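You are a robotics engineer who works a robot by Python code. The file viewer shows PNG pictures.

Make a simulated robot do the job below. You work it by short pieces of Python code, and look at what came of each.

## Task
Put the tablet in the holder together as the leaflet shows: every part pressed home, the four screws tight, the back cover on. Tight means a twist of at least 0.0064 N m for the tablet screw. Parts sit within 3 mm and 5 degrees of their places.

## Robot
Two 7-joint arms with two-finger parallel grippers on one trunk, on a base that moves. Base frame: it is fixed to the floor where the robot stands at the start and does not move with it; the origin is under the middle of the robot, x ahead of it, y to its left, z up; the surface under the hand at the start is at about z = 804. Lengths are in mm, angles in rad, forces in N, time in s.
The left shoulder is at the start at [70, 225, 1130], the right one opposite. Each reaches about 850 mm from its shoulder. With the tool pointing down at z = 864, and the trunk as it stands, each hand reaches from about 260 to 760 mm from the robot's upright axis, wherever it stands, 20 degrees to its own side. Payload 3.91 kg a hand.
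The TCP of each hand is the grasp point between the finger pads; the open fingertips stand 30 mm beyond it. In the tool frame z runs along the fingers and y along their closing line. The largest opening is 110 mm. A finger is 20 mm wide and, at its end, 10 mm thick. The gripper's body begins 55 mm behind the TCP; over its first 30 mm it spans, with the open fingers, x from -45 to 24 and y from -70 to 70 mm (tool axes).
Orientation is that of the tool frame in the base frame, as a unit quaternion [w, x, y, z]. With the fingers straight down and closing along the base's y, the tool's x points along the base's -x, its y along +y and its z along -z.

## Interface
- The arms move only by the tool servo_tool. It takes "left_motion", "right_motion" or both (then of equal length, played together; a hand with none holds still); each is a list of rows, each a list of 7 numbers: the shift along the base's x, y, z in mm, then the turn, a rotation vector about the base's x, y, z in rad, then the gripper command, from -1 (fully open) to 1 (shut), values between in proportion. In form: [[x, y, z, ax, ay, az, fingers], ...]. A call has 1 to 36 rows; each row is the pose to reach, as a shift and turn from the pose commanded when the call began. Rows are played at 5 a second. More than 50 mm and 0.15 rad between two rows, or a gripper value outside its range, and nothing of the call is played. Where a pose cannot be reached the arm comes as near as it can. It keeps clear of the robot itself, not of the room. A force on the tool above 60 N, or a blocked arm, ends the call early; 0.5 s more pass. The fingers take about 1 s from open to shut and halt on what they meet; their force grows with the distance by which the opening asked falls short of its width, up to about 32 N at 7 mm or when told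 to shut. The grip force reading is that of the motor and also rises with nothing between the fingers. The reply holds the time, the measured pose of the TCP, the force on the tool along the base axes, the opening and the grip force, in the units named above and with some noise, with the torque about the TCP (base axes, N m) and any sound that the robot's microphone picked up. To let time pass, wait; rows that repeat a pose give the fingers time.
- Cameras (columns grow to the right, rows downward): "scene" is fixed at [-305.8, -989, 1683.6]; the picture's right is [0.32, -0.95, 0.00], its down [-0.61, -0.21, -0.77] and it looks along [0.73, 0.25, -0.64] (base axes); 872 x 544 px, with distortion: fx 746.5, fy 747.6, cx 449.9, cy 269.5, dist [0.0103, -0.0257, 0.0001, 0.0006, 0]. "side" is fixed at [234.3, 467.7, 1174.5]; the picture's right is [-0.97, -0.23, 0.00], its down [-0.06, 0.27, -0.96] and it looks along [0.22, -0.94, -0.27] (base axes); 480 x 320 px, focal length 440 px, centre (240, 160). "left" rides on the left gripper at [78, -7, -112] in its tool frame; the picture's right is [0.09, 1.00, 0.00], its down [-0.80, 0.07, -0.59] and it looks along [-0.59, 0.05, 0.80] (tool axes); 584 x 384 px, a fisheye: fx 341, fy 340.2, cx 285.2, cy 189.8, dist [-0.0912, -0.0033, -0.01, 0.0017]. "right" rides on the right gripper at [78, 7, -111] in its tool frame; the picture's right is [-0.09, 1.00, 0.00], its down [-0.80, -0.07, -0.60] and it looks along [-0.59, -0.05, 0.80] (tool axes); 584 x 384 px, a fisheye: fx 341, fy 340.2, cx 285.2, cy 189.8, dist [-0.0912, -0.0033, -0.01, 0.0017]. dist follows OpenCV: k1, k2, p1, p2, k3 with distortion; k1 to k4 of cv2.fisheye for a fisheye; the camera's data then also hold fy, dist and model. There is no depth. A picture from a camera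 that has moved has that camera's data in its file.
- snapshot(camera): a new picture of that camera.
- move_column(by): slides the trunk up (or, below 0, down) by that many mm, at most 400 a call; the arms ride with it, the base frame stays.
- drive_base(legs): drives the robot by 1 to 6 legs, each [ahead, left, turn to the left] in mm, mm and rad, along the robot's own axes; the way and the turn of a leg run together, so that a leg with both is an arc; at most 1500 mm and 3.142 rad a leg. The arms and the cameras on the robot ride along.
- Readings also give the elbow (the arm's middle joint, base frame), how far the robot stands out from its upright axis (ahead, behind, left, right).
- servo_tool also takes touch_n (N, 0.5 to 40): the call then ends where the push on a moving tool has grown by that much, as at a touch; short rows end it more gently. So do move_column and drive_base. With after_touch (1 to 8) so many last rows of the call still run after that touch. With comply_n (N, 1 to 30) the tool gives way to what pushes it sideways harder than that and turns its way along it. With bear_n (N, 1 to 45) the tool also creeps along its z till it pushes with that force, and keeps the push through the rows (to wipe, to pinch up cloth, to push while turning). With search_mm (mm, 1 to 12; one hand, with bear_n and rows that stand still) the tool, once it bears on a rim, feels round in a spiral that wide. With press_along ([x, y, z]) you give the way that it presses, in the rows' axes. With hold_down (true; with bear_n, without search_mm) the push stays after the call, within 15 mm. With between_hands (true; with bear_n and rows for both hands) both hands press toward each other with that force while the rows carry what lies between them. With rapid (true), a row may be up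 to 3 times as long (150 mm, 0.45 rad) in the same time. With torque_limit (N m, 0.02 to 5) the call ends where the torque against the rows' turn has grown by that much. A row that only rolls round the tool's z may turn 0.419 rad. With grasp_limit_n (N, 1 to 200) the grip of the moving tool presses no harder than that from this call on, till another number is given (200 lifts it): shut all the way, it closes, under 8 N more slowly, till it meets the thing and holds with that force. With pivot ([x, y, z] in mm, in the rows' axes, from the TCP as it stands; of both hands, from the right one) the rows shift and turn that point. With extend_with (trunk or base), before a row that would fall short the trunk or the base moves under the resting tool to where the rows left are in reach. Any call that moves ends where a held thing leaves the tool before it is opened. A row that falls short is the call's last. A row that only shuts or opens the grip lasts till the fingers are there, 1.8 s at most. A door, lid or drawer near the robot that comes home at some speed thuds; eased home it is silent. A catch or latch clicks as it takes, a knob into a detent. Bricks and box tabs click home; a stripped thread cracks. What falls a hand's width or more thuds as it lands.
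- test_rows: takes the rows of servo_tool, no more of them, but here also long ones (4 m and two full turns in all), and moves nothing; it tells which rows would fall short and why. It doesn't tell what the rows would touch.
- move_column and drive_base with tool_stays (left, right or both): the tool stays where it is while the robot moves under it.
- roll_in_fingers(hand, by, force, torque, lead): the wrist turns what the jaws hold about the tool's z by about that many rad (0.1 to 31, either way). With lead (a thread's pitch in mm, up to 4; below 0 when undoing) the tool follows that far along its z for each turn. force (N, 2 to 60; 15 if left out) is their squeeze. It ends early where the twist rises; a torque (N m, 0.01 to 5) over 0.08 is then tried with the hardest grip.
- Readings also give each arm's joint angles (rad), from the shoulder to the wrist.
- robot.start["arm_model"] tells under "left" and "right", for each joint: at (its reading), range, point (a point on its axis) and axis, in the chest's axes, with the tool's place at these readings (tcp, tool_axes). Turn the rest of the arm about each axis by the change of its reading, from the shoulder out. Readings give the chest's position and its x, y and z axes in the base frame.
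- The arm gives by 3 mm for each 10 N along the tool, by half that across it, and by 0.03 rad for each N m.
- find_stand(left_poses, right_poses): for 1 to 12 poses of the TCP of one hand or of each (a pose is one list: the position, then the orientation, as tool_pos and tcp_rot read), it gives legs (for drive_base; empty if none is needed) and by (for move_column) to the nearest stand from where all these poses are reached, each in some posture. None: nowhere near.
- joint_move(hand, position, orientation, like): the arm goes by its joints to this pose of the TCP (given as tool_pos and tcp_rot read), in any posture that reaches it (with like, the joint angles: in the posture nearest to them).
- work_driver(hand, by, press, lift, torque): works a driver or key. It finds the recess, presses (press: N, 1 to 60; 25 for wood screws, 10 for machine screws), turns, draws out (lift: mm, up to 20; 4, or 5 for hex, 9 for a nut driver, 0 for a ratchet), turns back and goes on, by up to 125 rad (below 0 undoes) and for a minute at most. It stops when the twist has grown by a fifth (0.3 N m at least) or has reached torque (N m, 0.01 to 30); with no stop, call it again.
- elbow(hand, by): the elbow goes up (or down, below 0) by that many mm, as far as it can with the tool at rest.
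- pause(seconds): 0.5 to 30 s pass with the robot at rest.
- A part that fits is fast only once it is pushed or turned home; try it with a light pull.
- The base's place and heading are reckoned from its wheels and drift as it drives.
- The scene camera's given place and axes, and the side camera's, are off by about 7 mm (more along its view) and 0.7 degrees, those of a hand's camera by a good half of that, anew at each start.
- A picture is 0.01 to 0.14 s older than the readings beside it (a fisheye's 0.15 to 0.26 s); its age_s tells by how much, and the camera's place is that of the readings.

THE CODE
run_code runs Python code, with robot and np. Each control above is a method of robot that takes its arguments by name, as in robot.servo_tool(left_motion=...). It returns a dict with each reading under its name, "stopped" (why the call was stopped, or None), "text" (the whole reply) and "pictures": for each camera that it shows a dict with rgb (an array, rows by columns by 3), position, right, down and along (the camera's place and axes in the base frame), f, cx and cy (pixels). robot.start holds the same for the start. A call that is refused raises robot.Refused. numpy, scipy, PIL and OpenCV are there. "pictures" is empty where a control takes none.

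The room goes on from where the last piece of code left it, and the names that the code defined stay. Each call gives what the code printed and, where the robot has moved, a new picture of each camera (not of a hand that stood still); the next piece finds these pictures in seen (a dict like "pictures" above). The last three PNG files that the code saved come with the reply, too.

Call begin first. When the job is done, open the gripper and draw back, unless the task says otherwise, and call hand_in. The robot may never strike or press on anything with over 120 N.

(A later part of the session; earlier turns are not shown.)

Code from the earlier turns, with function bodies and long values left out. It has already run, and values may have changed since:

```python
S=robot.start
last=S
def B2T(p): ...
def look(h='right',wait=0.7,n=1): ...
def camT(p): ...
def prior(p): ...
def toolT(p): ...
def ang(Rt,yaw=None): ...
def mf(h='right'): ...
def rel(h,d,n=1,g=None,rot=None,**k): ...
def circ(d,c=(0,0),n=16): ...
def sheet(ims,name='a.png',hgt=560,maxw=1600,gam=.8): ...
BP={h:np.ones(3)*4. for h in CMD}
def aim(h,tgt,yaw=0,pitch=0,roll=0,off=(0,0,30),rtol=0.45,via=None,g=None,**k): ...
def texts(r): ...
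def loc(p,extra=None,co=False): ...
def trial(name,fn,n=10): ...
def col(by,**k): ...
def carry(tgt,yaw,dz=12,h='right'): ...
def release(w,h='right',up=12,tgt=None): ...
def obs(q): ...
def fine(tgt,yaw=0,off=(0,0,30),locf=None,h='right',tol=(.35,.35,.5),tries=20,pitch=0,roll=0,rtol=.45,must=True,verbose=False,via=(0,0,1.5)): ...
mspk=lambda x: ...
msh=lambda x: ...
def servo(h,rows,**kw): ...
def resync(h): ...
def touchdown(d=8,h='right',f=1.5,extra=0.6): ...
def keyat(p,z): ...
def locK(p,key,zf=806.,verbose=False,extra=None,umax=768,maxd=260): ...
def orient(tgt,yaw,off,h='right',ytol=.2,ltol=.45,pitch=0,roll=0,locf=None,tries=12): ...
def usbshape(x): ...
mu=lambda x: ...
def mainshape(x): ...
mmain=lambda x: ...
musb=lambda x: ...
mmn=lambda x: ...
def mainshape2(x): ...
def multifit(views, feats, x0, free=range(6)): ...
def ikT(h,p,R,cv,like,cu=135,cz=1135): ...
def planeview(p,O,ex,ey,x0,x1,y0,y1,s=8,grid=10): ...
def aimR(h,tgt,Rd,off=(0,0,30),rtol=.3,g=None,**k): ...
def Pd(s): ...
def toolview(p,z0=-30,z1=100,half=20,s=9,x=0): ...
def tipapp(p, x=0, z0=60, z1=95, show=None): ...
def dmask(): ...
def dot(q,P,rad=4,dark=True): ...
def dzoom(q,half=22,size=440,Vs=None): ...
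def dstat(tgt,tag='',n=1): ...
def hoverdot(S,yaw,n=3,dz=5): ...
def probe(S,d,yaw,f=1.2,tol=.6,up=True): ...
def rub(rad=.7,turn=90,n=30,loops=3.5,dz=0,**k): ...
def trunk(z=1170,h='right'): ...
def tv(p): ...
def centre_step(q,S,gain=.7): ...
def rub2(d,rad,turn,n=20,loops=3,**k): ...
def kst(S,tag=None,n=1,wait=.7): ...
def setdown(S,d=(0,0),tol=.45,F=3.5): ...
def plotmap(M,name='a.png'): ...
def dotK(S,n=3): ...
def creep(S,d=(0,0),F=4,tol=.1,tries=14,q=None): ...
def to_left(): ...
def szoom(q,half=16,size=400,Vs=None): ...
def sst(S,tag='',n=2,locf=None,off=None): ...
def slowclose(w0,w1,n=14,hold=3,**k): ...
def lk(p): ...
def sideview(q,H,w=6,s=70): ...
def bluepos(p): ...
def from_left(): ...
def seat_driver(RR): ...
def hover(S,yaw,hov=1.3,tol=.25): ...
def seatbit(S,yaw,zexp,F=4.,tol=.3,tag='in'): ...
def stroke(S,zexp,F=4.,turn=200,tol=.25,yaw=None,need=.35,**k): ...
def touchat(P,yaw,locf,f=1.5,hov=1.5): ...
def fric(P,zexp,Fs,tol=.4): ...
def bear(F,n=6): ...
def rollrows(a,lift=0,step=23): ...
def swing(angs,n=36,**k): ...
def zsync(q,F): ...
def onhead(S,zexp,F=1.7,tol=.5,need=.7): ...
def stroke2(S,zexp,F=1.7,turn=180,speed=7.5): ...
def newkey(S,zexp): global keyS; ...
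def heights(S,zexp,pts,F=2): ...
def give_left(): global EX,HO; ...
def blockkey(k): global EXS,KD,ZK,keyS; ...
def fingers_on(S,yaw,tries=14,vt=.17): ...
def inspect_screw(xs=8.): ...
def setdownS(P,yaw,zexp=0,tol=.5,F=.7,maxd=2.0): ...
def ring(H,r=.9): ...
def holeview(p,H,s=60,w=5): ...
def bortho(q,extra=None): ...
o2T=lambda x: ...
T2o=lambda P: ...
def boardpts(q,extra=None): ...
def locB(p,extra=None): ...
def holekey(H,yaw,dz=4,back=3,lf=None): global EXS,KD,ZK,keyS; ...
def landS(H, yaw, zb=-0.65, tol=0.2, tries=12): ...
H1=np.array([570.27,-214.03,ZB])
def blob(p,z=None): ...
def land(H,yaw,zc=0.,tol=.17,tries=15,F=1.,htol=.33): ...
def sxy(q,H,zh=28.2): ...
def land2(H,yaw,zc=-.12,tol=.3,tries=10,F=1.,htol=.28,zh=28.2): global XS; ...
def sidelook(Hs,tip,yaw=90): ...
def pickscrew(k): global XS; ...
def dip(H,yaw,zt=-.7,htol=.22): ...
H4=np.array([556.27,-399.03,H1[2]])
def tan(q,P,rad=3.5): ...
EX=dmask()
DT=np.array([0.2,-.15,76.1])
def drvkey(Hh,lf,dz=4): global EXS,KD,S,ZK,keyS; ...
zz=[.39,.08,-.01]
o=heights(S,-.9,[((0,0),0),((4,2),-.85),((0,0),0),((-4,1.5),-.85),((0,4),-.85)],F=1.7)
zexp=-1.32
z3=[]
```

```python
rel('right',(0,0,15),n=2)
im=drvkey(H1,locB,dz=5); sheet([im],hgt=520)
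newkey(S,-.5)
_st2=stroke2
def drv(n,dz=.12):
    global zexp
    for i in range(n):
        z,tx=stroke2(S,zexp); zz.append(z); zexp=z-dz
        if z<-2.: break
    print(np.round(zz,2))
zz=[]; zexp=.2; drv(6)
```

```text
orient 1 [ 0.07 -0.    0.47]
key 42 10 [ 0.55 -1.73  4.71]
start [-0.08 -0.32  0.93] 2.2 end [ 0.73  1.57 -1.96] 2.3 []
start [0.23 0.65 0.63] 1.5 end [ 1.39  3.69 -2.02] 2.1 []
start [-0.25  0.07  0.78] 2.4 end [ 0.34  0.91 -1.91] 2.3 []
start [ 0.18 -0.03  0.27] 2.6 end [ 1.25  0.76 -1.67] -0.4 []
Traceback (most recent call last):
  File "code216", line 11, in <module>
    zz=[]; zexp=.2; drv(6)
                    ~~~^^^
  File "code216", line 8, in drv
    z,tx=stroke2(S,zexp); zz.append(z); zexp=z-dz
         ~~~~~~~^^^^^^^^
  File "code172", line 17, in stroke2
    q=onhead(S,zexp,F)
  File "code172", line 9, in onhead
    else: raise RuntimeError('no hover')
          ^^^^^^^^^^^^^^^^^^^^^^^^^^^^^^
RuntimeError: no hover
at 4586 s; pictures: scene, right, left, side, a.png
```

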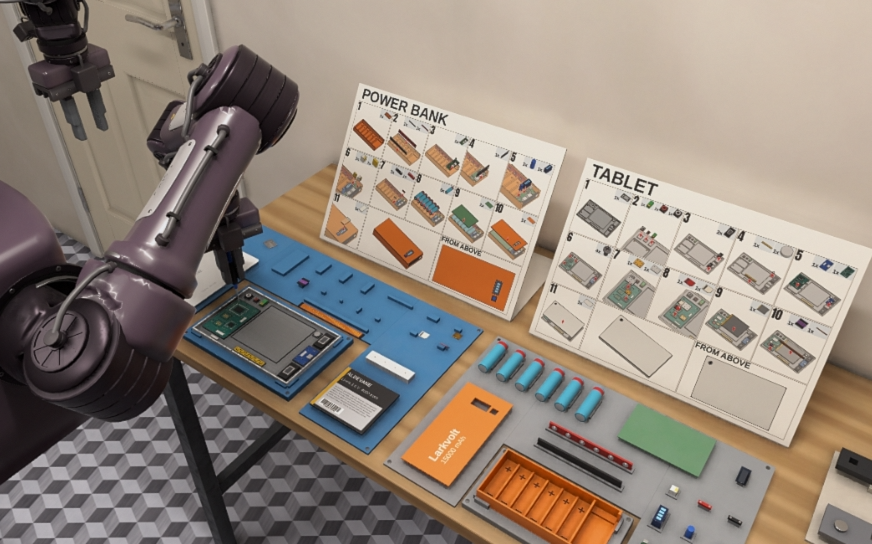

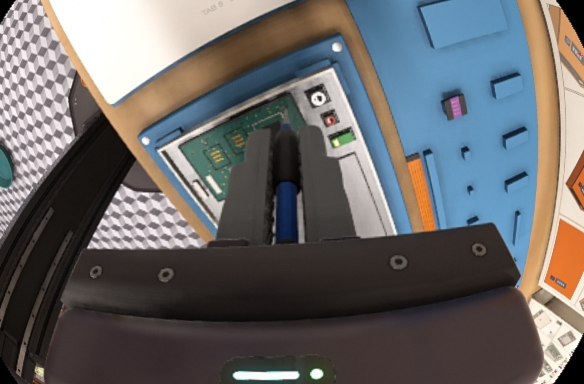

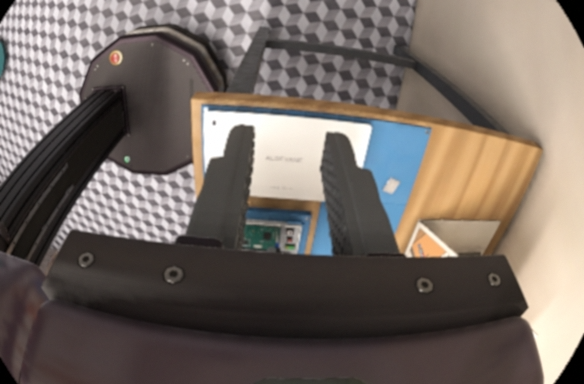

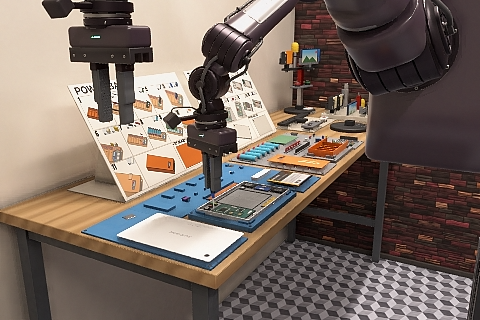

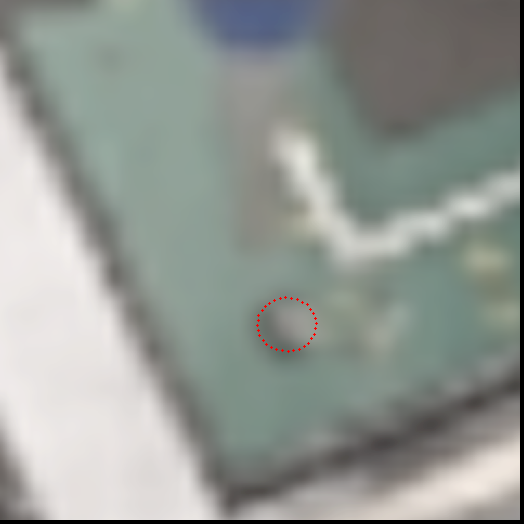

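```python
print(mf(),last['chest position']); resync('right'); rel('right',(0,0,20),n=3); trunk(1165)
aim('right',(660,-215,850),200,0,off=DT); p=obs(prior(look('right',n=6))); print(tipapp(p),bluepos(p),last['right_grip_width'])
ims=[]
for yw in [200,225,250,275,300]:
    aim('right',S+[0,0,12],yw,0,off=DT); q=obs(locB(look('right',n=3),EX)); print(yw,q['n'],q['nb'],round(q['rms'],2),camT(q)[0]-camT(prior(q['raw']))[0],toolT(q)[0]+toolT(q)[1]@DT-S)
    ims.append(dzoom(q,half=24,size=400,Vs=[np.c_[circ(2.7)+S[:2],np.full(16,S[2])]]))
sheet(ims,hgt=400,maxw=1300)
```

```text
[0.17 0.15 0.19] [  55.83 -301.85 1163.84]
(np.float64(75.25), -0.2) [ 0.75 -0.18 50.81 -0.02] 10.7
200 116 10 0.3 [-1.3   0.27 -0.02] [-0.23  0.32 12.18]
225 72 0 9.0 [-1.1   0.26 -0.08] [-0.52  1.25 11.79]
250 46 8 0.21 [-0.51  1.5  -1.47] [ 0.41  0.01 11.75]
275 98 52 0.2 [-0.4  -0.41 -0.42] [-0.95  0.37 11.93]
300 158 76 0.16 [-1.29 -0.16  0.29] [ 0.01  1.08 11.34]
at 4600 s; pictures: scene, right, side, a.png
```

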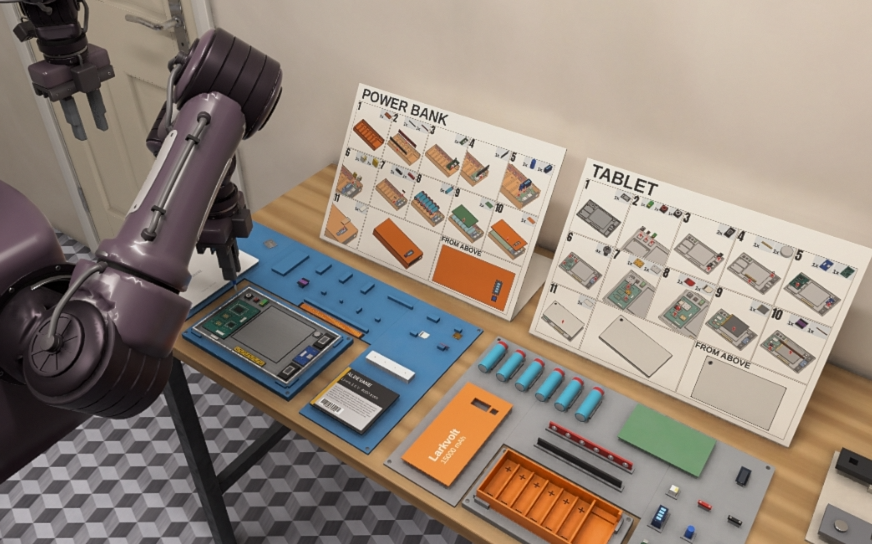

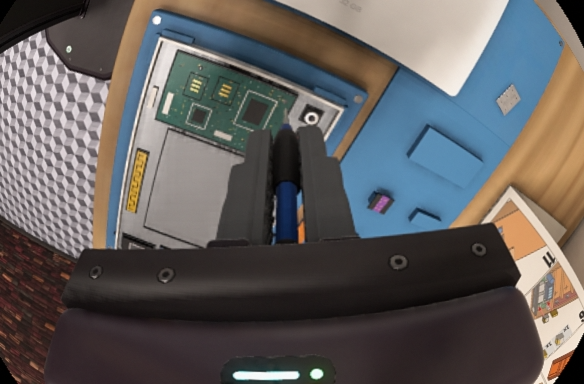

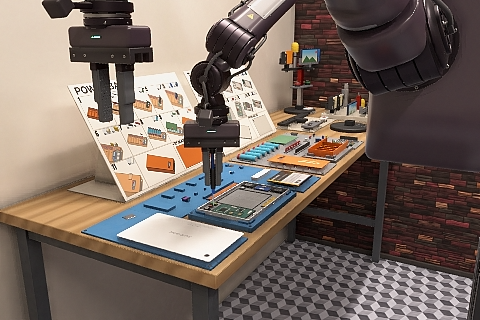

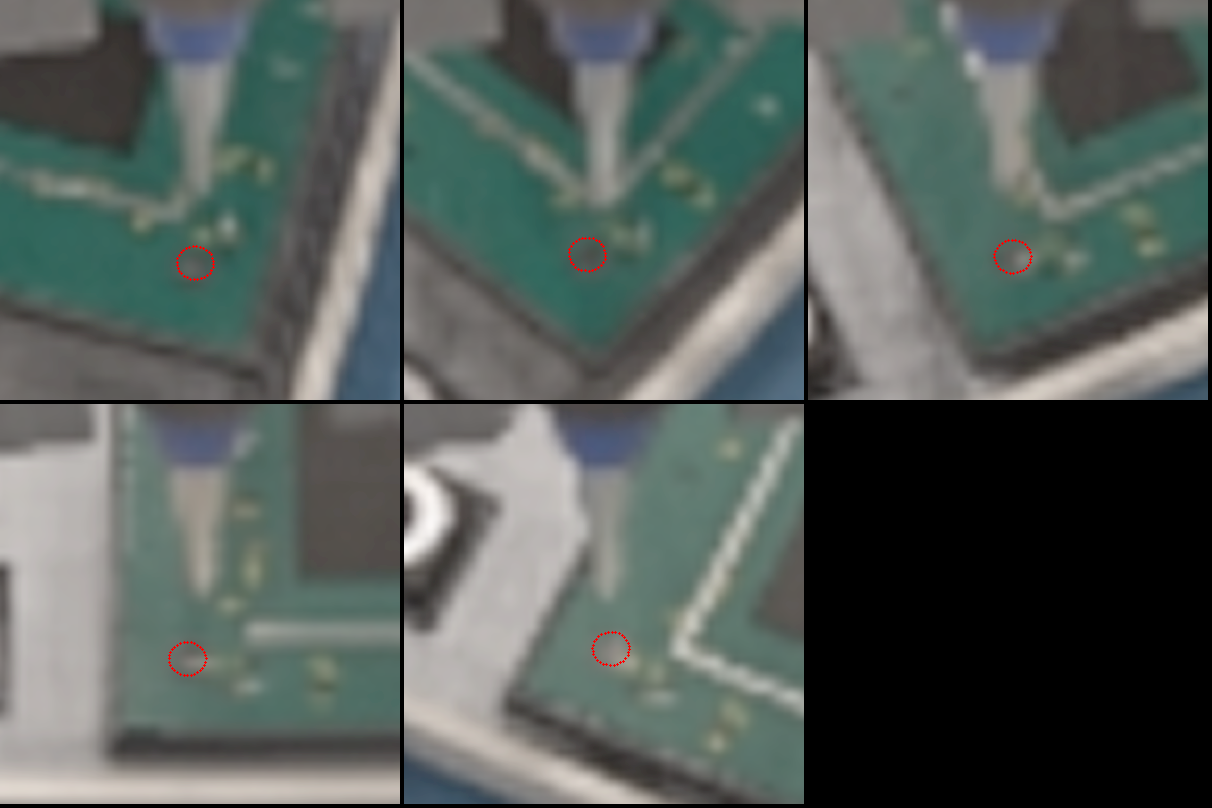

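```python
ta=[]
for tg,yw in [((660,-215,850),240),((665,-200,850),270),((665,-190,850),300)]:
    aim('right',tg,yw,0,off=DT); p=obs(prior(look('right',n=6))); ta.append(tipapp(p)); print(ta[-1],bluepos(p))
YD=300; DT=np.array([-.3+(np.median([a[0] for a in ta])-75.5)/2.4,-.15,76.1]); print(DT)
im=drvkey(H1,locB,dz=3); sheet([im],hgt=520)
def drv(n,dz=.12):
    global zexp
    for i in range(n):
        z,tx=stroke3(S,zexp)
        if z is None: print('slipped'); break
        zz.append(z); zexp=z-dz
    print(np.round(zz,2))
def stroke3(S,zexp,F=1.7,turn=180,speed=7.5):
    q=onhead(S,zexp,F)
    if q['err'][2]<zexp-.6: print('low',q['err']); rel('right',(0,0,5),n=2); return None,[]
    r=swing([turn],n=int(np.ceil(turn/speed)),bear_n=F,torque_limit=0.02); tx=texts(r)
    qq=loc(look('right'),EX); e2=toolT(qq)[0]+toolT(qq)[1]@DT-S; f=mf('right')[2]; print('start',q['err'],round(q['F'][2],1),'end',e2,round(f,1),qq['n'],tx)
    if r['stopped']:
        resync('right'); turn=(YD-ang(toolT(qq)[1])[0])%360
    else: zsync(qq,f)
    r=servo('right',rollrows(-turn,lift=3.5+max(0,q['err'][2]-e2[2])))
    if texts(r): print(texts(r))
    obs(kst(S))
    if abs(last['chest position'][2]-1160)>25: trunk(1165); obs(kst(S))
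    return (None if e2[2]<q['err'][2]-.8 else q['err'][2]),tx
DP=np.array([0.1,.4,0]); zz=[]; zexp=.1; drv(3)
```

```text
(np.float64(76.55), -0.31) [ 0.85 -0.07 50.5   0.14]
(np.float64(75.65), -0.1) [ 0.85  0.06 50.7   0.36]
(np.float64(94.45), 2.21) [ 0.75  0.08 51.87  0.34]
[ 0.14 -0.15 76.1 ]
orient 1 [0.2  0.06 0.18]
key 162 75 [ 0.4  -1.46  1.67]
start [-0.19 -0.51  0.31] 2.4 end [ 0.7  -0.39 -0.05] 1.2 79 []
start [-0.38 -0.13  0.14] 2.7 end [-0.38  0.39 -1.98] 2.3 77 []
slipped
[0.31]
at 4642 s; pictures: scene, right, side, a.png
```

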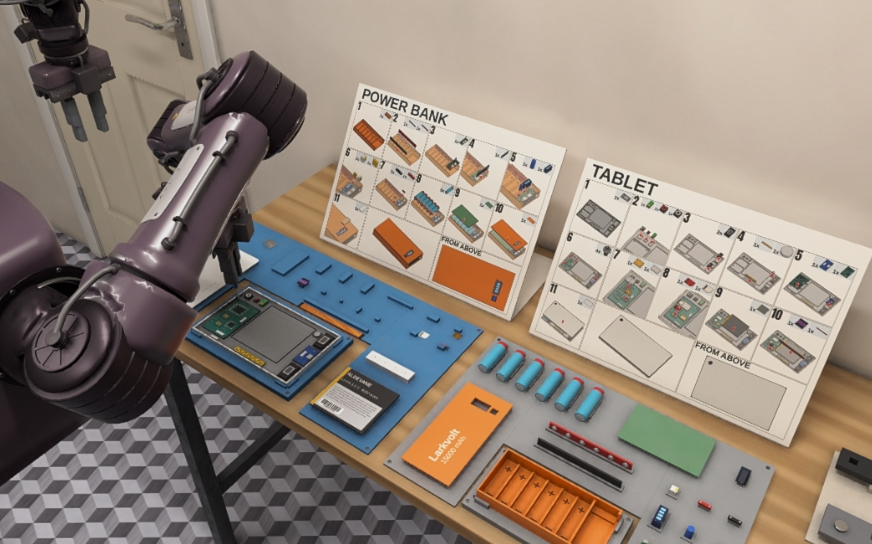

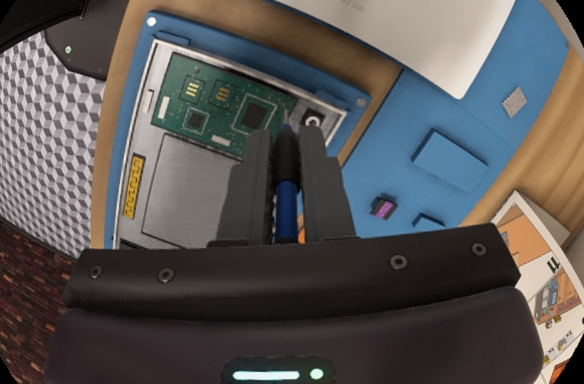

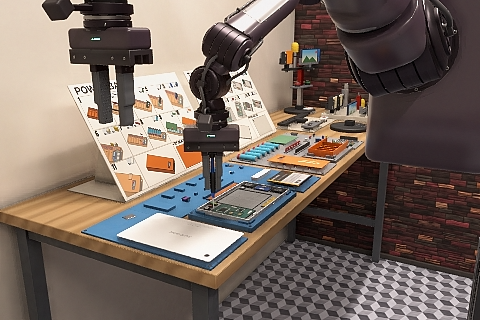

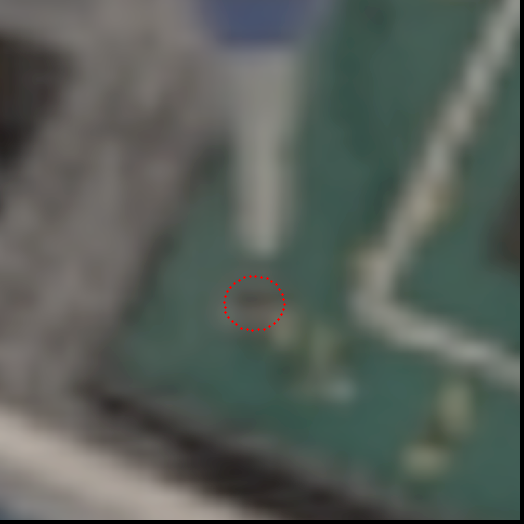

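```python
DT=np.array([-.4,.1,76.1]); DP=np.array([0,.4,0]); zexp=.05; drv(6)
```

```text
start [-0.1   0.62  0.06] 2.6 end [ 0.73 -0.11 -0.14] 2.2 79 []
start [ 0.15 -0.01  0.15] 2.1 end [ 0.76 -0.19 -0.3 ] 1.1 79 []
low [-0.2  -0.55 -1.66]
slipped
[0.31 0.06 0.15]
at 4698 s; pictures: scene, left, side
```

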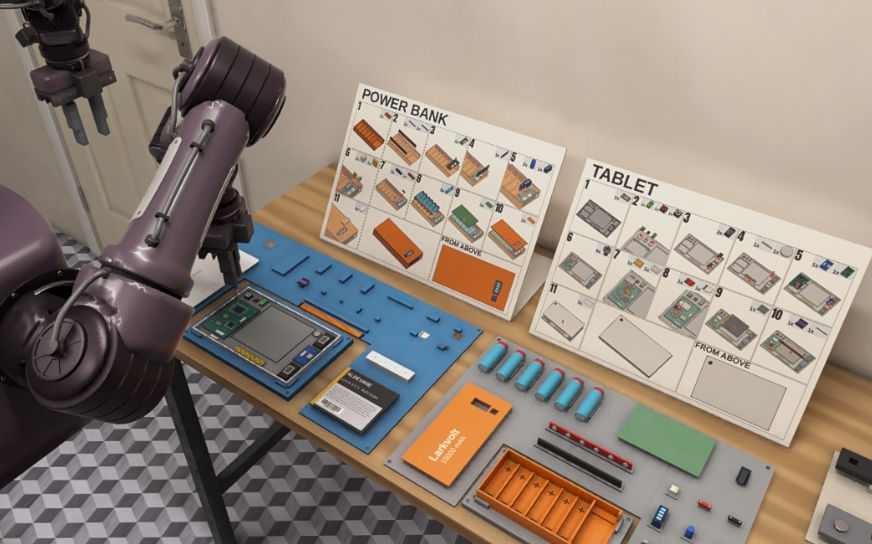

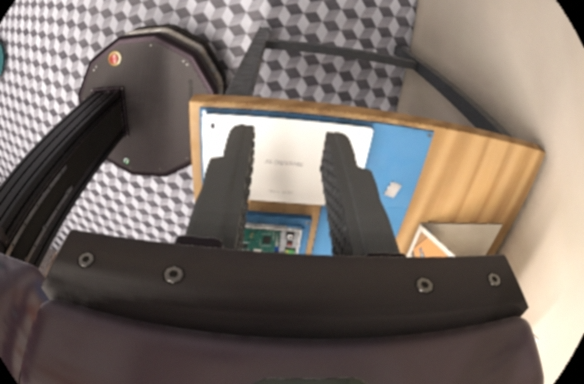

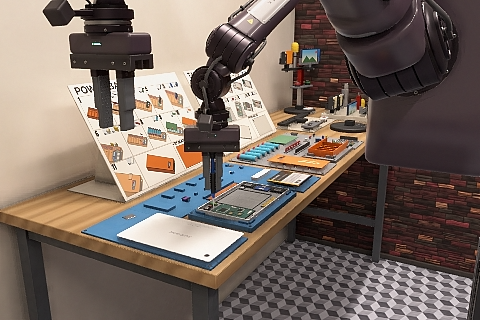

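```python
def probe(S,d,zexp,F=1.2):
    P=S+[d[0],d[1],0]
    for i in range(20):
        aim('right',P+[0,0,zexp+1.7],YD,off=DT,via=np.array([0,0,1.5])); q=obs(kst(S)); e=q['err']
        if q['F'][2]>.8: rel('right',(0,0,3),n=2); BP['right'][2]=4; obs(kst(S)); continue
        if np.hypot(*(e[:2]-d))<.6 and e[2]>zexp+.3: break
    if e[2]-zexp>1.: col(-(e[2]-zexp-.5)); e=kst(S)['err']
    r=bear(F); q=kst(S); zsync(q,q['F'][2]); print(d,'hover',e,'down',q['err'],round(q['F'][2],1))
    rel('right',(0,0,3.5+max(0,zexp-q['err'][2])),n=2); obs(kst(S)); return np.r_[e[:2],q['err'],q['F'][2]]
trunk(1165); obs(kst(S)); PR=[]
for a in range(0,360,45):
    PR.append(probe(S,np.round(np.array([.3,.4])+1.2*np.array([np.cos(np.radians(a)),np.sin(np.radians(a))]),2),0.))
```

```text
[1.5 0.4] hover [1.9  0.75 0.44] down [ 1.94  0.7  -1.54] 0.3
[1.15 1.25] hover [1.43 0.73 0.35] down [ 1.55  1.22 -1.49] 1.2
[0.3 1.6] hover [0.59 0.88 0.7 ] down [0.6  1.24 0.1 ] 1.9
[-0.55  1.25] hover [0.26 0.59 0.72] down [0.05 1.32 0.37] 0.3
[-0.9  0.4] hover [-0.4   0.96  0.94] down [-0.7   0.43  0.36] 2.4
[-0.55 -0.45] hover [ 0.02 -0.92  0.93] down [ 0.01 -0.41 -1.34] 0.5
[ 0.3 -0.8] hover [ 0.52 -0.03  0.07] down [ 0.82 -0.23 -1.31] 1.0
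[ 1.15 -0.45] hover [ 0.82 -0.23  0.4 ] down [ 1.42 -0.35 -1.64] 2.0
at 4778 s; pictures: scene, left, side
```

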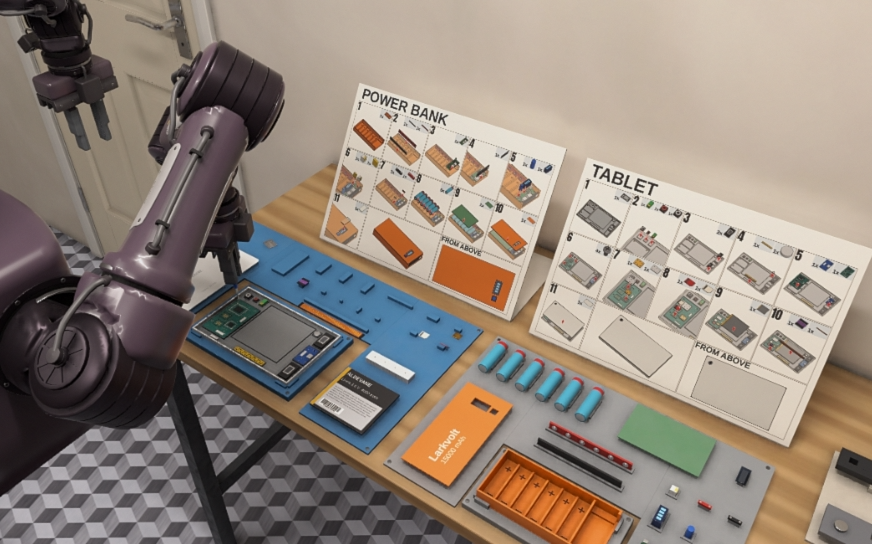

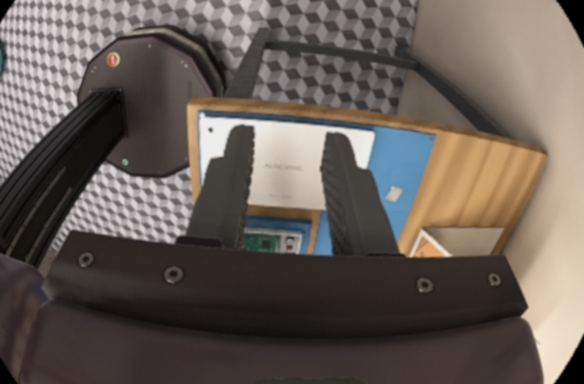

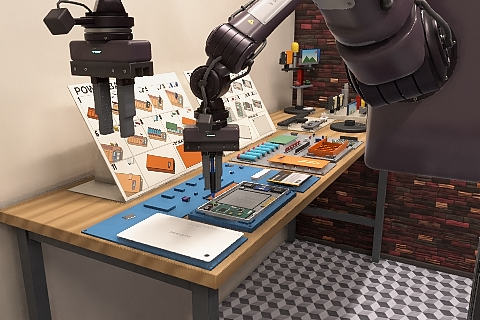

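```python
trunk(1165); obs(kst(S))
for d in [(-1.8,1.0),(-.6,2.2),(-1.6,2.0),(-1.5,0),(.4,2.1)]:
    PR.append(probe(S,np.array(d),0.))
P=S+[-.6,1.,0]; q=onhead(P,0.); q=kst(S,'on',n=8); qb=locB(q,EX); print(toolT(qb)[0]+toolT(qb)[1]@DT-S,qb['nb'],bluepos(q))
Ch=np.c_[circ(2.7)+S[:2],np.full(16,S[2])]
sheet([dzoom(qb,half=14,size=560,Vs=[Ch]),dzoom(qb,half=14,size=560)],hgt=560); rel('right',(0,0,3.5),n=2); obs(kst(S))
```

```text
[-1.8  1. ] hover [-1.46  1.01  0.99] down [-1.62  1.11  0.17] 2.4
[-0.6  2.2] hover [-0.83  2.74  0.52] down [-0.66  2.08  0.21] 2.1
[-1.6  2. ] hover [-2.26  2.38 -0.36] down [-2.2   2.19 -1.5 ] 2.2
[-1.5  0. ] hover [-1.83 -0.35  0.87] down [-1.53 -0.58 -1.47] -0.3
[0.4 2.1] hover [-0.56  1.63  0.9 ] down [0.23 1.61 0.19] 1.8
  on [-0.87  0.77 -0.03] F [-0.2  -0.57  2.02]
[-0.87  0.59 -0.21] 74 [ 1.75 -0.05 49.51 -0.42]
at 4834 s; pictures: scene, left, side, a.png
```

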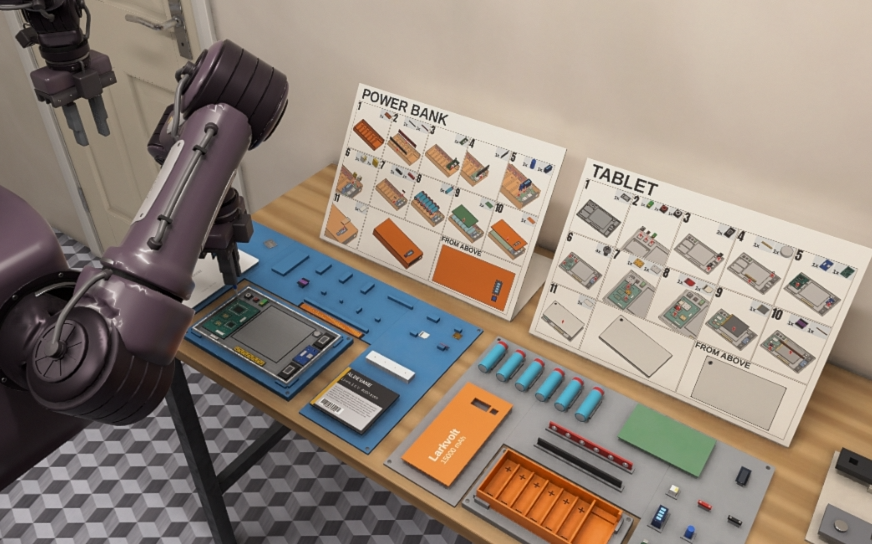

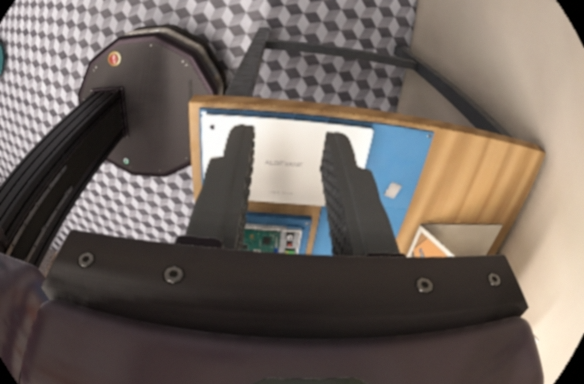

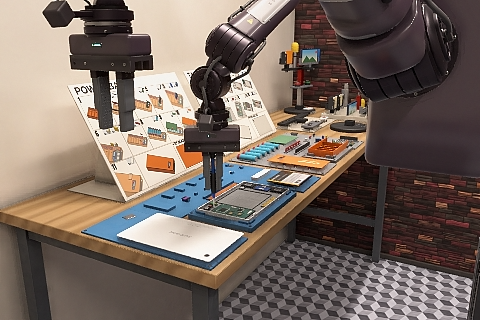

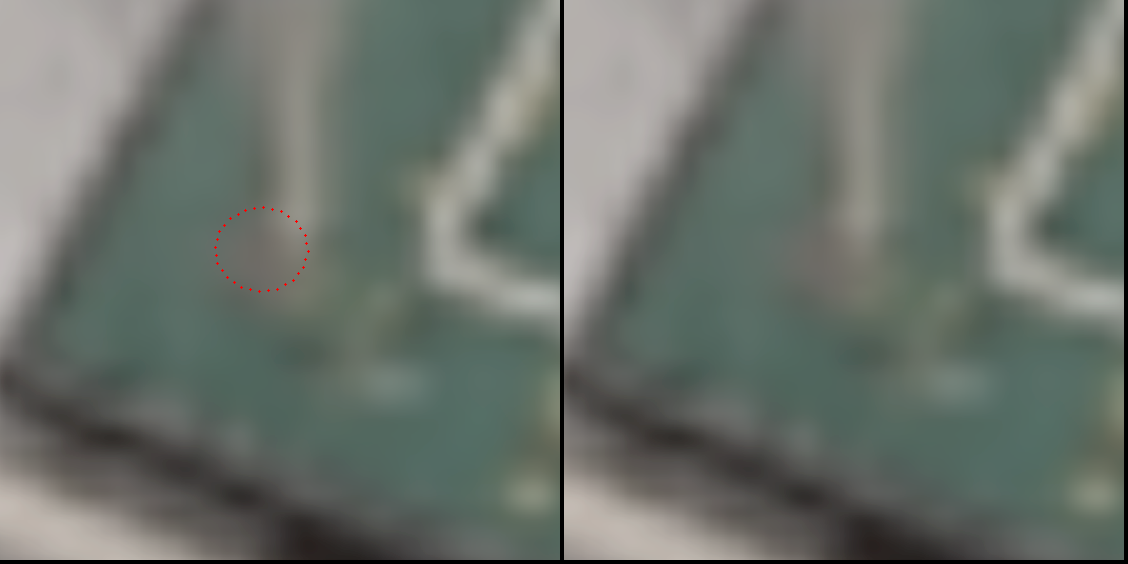

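```python
DT=np.array([-1.5,.1,76.1]); trunk(1165); obs(kst(S))
def drv(n,dz=.12):
    global zexp
    for i in range(n):
        z,tx=stroke3(S,zexp); b=bluepos(look('right',n=2)); print('    b',b)
        if z is None: print('slipped'); break
        zz.append(z); zexp=z-dz
    print(np.round(zz,2))
zexp=.1; drv(5)
```

```text
start [0.28 0.35 0.32] 1.9 end [ 1.65  0.3  -1.03] 0.3 78 []
    b [ 1.65  0.06 49.51 -0.06]
slipped
[0.31 0.06 0.15]
at 4856 s; pictures: scene, left, side
```

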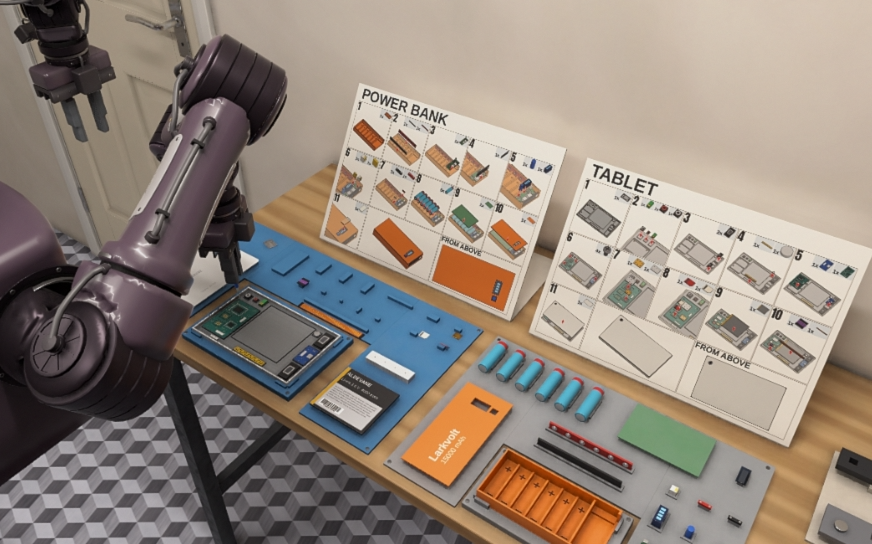

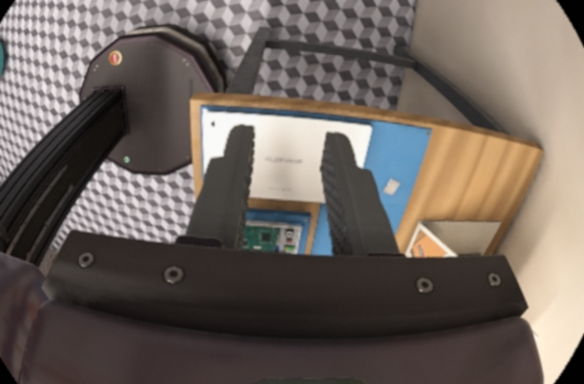

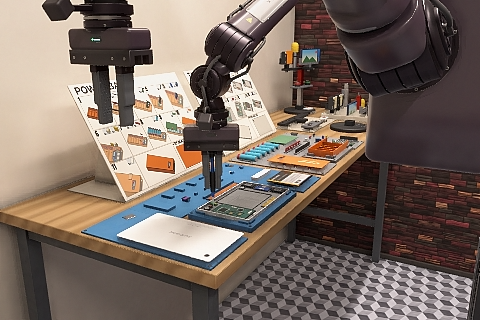

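```python
def stroke3(S,zexp,F=1.7,turn=180,speed=7.5,gain=.3):
    global DP
    q=onhead(S,zexp,F,need=.6)
    if q['err'][2]<zexp-.7: print('low',q['err']); rel('right',(0,0,5),n=2); obs(kst(S)); return None,[]
    r=swing([turn],n=int(np.ceil(turn/speed)),bear_n=F,torque_limit=0.02); tx=texts(r)
    qq=loc(look('right'),EX); e2=toolT(qq)[0]+toolT(qq)[1]@DT-S; f=mf('right')[2]
    dr=np.r_[e2[:2]-q['err'][:2]*.5,0]
    if not r['stopped'] and qq['n']>50: DP=DP+np.clip(-gain*.5*toolT(q)[1].T@dr,-.2,.2)*[1,1,0]
    print('start',q['err'],round(q['F'][2],1),'end',e2,round(f,1),qq['n'],tx,'DP',DP[:2],end=' ')
    if r['stopped']:
        resync('right'); turn=(YD-ang(toolT(qq)[1])[0])%360
    else: zsync(qq,f)
    r=servo('right',rollrows(-turn,lift=3.5+max(0,q['err'][2]-e2[2])))
    if texts(r): print(texts(r))
    obs(kst(S))
    if abs(last['chest position'][2]-1160)>25: trunk(1165); obs(kst(S))
    ZE.append(e2[2])
    return (None if e2[2]<q['err'][2]-.9 else q['err'][2]),tx
ZE=[]; DP=np.array([.25,0.,0]); zexp=.1; drv(6)
```

```text
start [ 0.06  0.31 -0.01] 2.4 end [-0.43 -0.08 -0.65] 2.1 79 [] DP [0.25 0.08]     b [ 1.75  0.09 49.64 -0.13]
start [ 0.17 -0.04 -0.32] 1.9 end [-0.55 -0.43 -0.5 ] 0.1 79 [] DP [0.25 0.19]     b [ 1.75  0.   49.67 -0.29]
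start [ 0.04  0.35 -0.45] 2.1 end [-0.78  0.21 -0.65] -0.0 79 [] DP [0.19 0.29]     b [ 1.75  0.12 49.77 -0.08]
start [-0.34  0.37 -0.54] 2.6 end [-0.49  0.46 -0.76] 0.2 79 [] DP [0.13 0.31]     b [ 1.65  0.14 49.78 -0.22]
start [ 0.23 -0.15 -0.65] 2.2 end [ 0.39 -0.2  -0.97] 2.1 78 [] DP [0.16 0.29]     b [ 1.85  0.1  49.75 -0.23]
start [ 0.3   0.16 -0.69] 1.6 end [ 0.54  0.2  -1.08] 2.2 79 [] DP [0.18 0.23]     b [ 1.85  0.09 49.73 -0.19]
[ 0.31  0.06  0.15 -0.01 -0.32 -0.45 -0.54 -0.65 -0.69]
at 4966 s; pictures: scene, left, side
```

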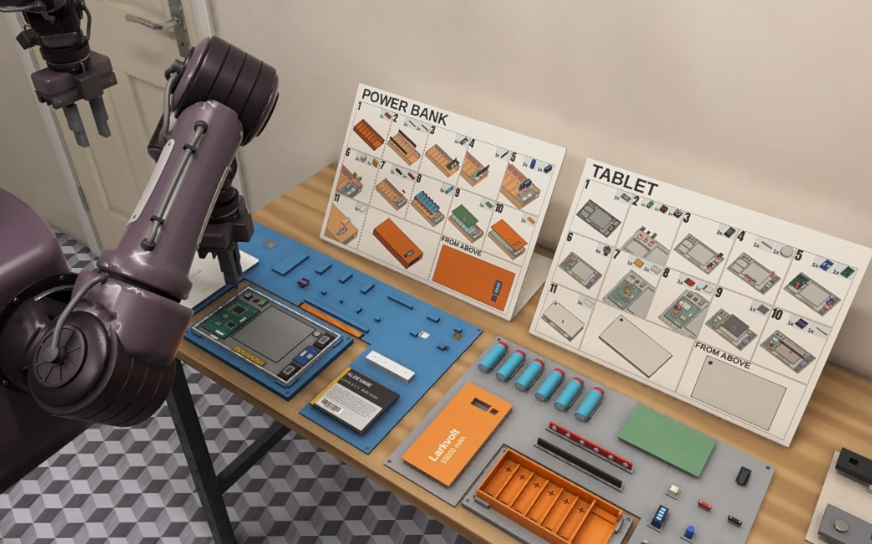

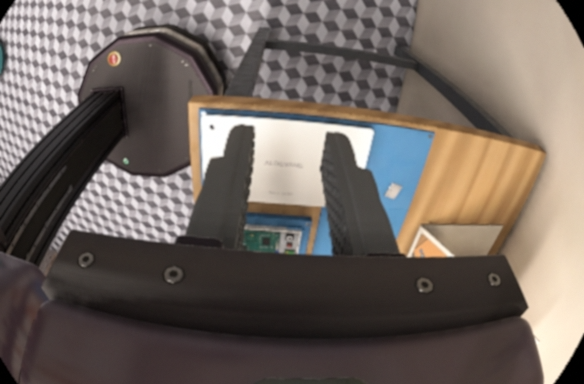

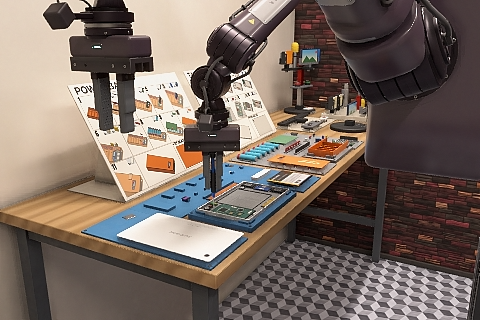

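```python
drv(7,dz=.05); print(np.round(ZE,2))
resync('left'); aim('left',(560,60,1040),-90,0)
```

```text
start [-0.08  0.32 -0.78] 2.2 end [ 0.38 -0.63 -0.94] 2.5 80 [] DP [0.31 0.23]     b [ 1.75  0.1  49.68 -0.2 ]
start [ 0.35 -0.   -0.76] 2.0 end [ 0.54 -0.52 -1.03] 2.6 78 [] DP [0.41 0.22]     b [ 1.85  0.11 49.7  -0.23]
start [-0.06  0.07 -0.71] 2.5 end [-0.16 -0.16 -1.04] 2.5 79 [] DP [0.42 0.26]     b [ 1.85  0.12 49.71 -0.16]
start [-0.43  0.41 -0.74] 2.2 end [-1.58  0.75 -1.83] 2.1 79 [] DP [0.25 0.39]     b [ 1.85  0.1  49.64 -0.28]
slipped
[ 0.31  0.06  0.15 -0.01 -0.32 -0.45 -0.54 -0.65 -0.69 -0.78 -0.76 -0.71]
[-0.65 -0.5  -0.65 -0.76 -0.97 -1.08 -0.94 -1.03 -1.04 -1.83]
at 5049 s; pictures: scene, left, side
```

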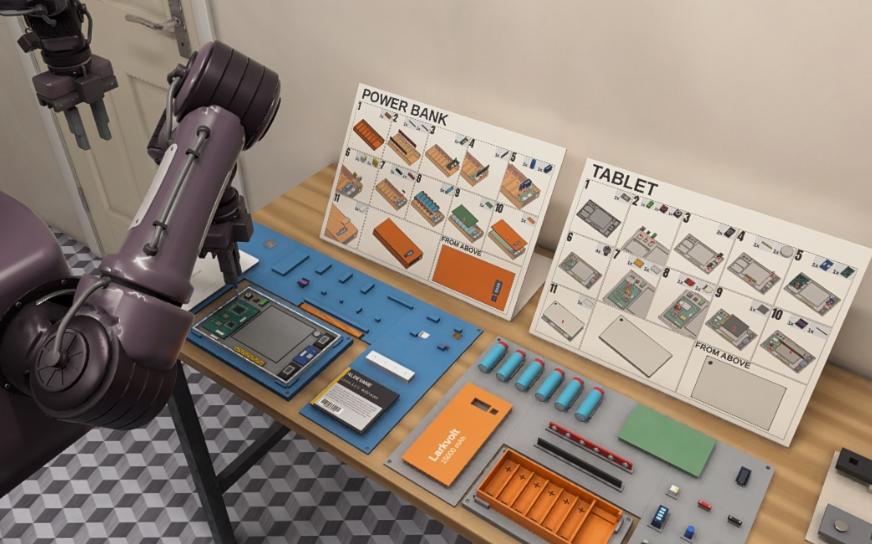

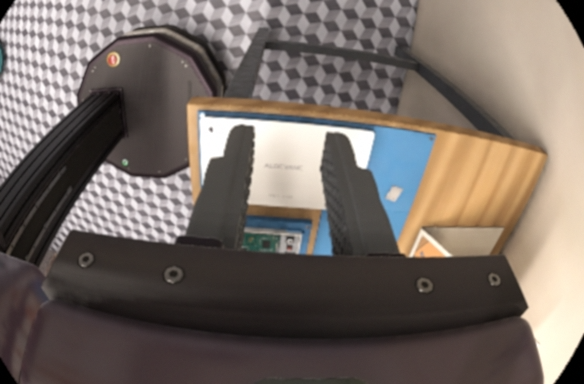

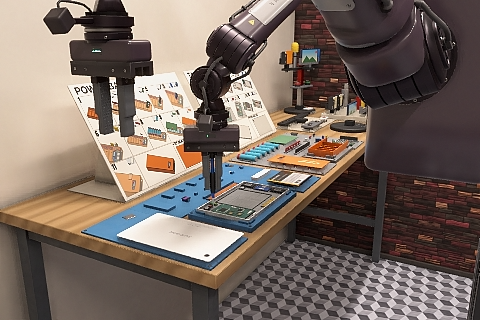

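```python
DP=np.array([.25,.27,0]); zexp=-.75; drv(2,dz=0)
rel('right',(0,0,20),n=2); S=H4+[0,0,2.45]; aim('right',S+[0,0,30],YD,0,off=DT); obs(loc(look('right'),EX))
ims=[]
for yw in [300,270,240,210]:
    aim('right',S+[0,0,10],yw,0,off=DT); q=obs(loc(look('right',n=3),EX)); print(yw,q['n'],round(q['rms'],2),camT(q)[0]-camT(prior(q['raw']))[0],toolT(q)[0]+toolT(q)[1]@DT-S)
    ims.append(dzoom(q,half=24,size=400,Vs=[np.c_[circ(2.7)+S[:2],np.full(16,S[2])]]))
sheet(ims,hgt=400,maxw=1700)
```

```text
start [-0.04 -0.36 -0.78] 1.8 end [ 0.19 -0.38 -0.84] 2.4 78 [] DP [0.29 0.26]     b [ 1.85  0.11 49.66 -0.26]
start [-0.13 -0.08 -0.78] 1.9 end [-0.09  0.01 -0.94] 2.3 79 [] DP [0.28 0.26]     b [ 1.95  0.06 49.68 -0.19]
[ 0.31  0.06  0.15 -0.01 -0.32 -0.45 -0.54 -0.65 -0.69 -0.78 -0.76 -0.71 -0.78 -0.78]
300 75 0.04 [-0.28  0.08 -0.33] [-0.25 -1.14 10.43]
270 73 0.09 [-1.12  0.45  0.35] [ 0.3   1.68 10.1 ]
240 92 0.08 [-0.39  0.09  0.12] [ 1.02  0.91 10.85]
210 123 0.08 [-1.02 -1.1   0.3 ] [-0.22 -0.95  9.79]
at 5125 s; pictures: scene, right, left, side, a.png
```

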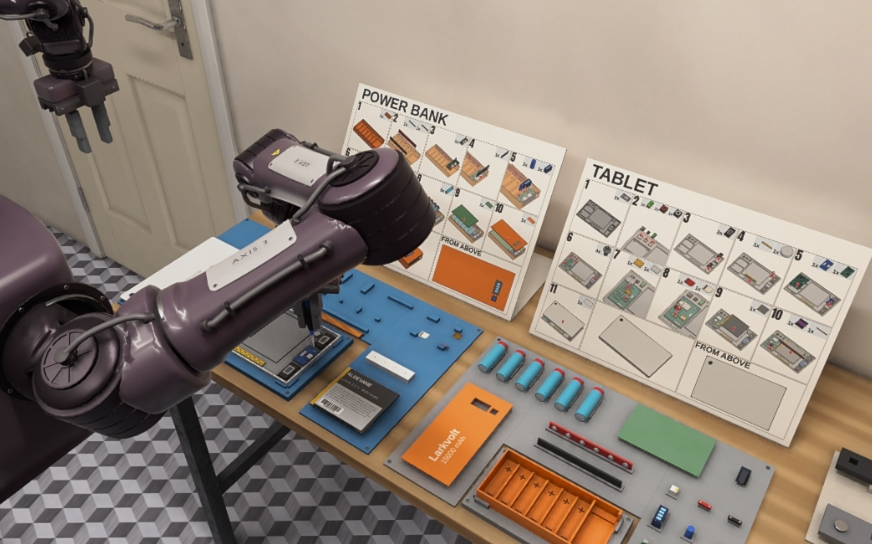

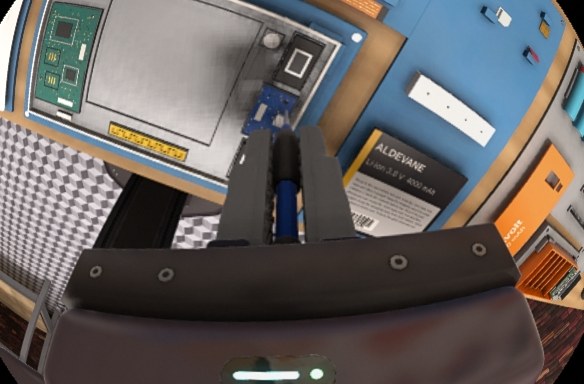

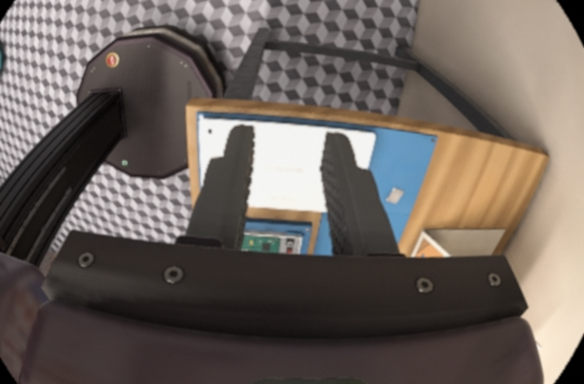

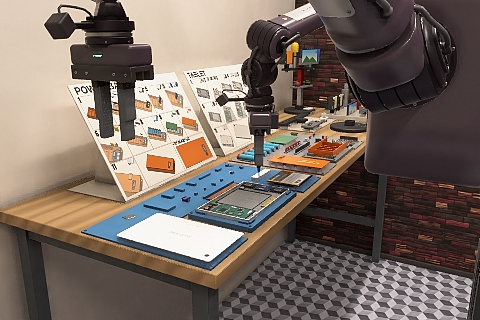

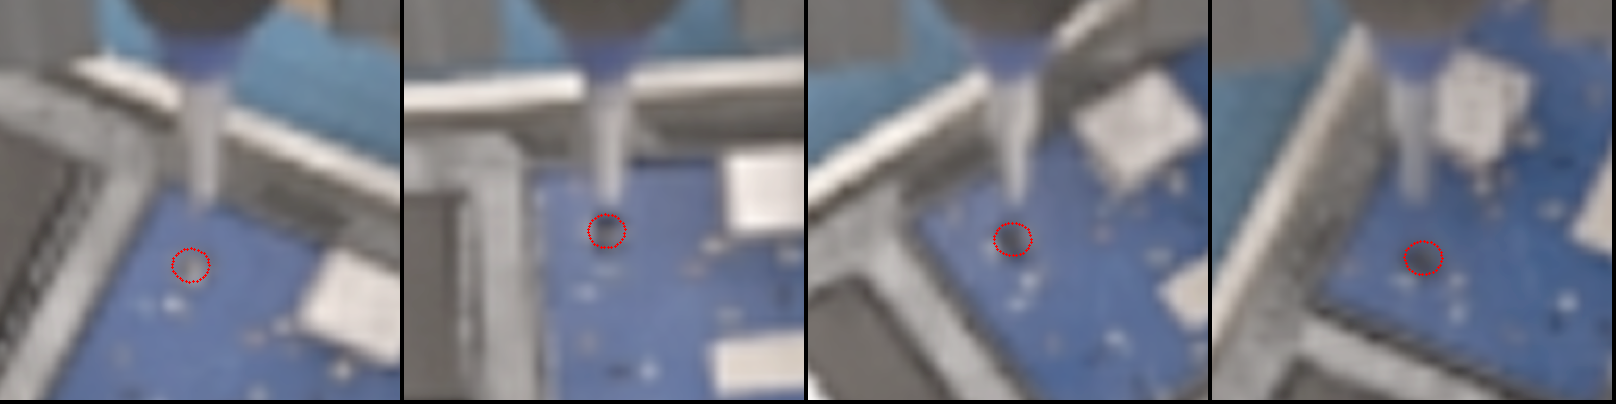

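```python
YD=215; trunk(1165); im=drvkey(H4,loc,dz=3); sheet([im],hgt=420)
zz=[]; ZE=[]; zexp=.4; DP=np.array([.25,.25,0]); drv(6)
```

```text
orient 1 [-0.02  0.12 -0.12]
key 116 None [-0.4  -0.09  2.88]
start [-0.16  0.2   0.59] 1.8 end [-0.59 -0.37  0.04] 1.7 102 [] DP [0.35 0.24]     b [ 1.85 -0.1  49.95 -0.1 ]
start [0.15 0.   0.43] 1.8 end [ 0.04 -0.28  0.03] 1.5 101 [] DP [0.38 0.2 ]     b [ 1.85 -0.16 50.05 -0.08]
start [ 0.1  -0.43  0.31] 2.1 end [ 0.59 -1.16  0.02] 1.4 102 [] DP [0.39 0.04]     b [ 1.85 -0.13 49.79 -0.18]
start [0.01 0.26 0.13] 2.3 end [ 0.27 -0.7  -0.25] 1.4 104 [] DP [ 0.43 -0.08]     b [ 1.75 -0.11 49.39 -0.05]
start [-0.42  0.11 -0.02] 1.7 end [-0.57  0.71 -0.14] 1.5 103 [] DP [0.42 0.03]     b [ 1.85 -0.15 49.37 -0.23]
start [ 0.03 -0.34 -0.12] 1.8 end [ 0.56 -0.53 -0.56] 1.6 104 [] DP [ 0.39 -0.06]     b [ 1.85 -0.1  49.37 -0.04]
[ 0.59  0.43  0.31  0.13 -0.02 -0.12]
at 5250 s; pictures: scene, right, left, side, a.png
```

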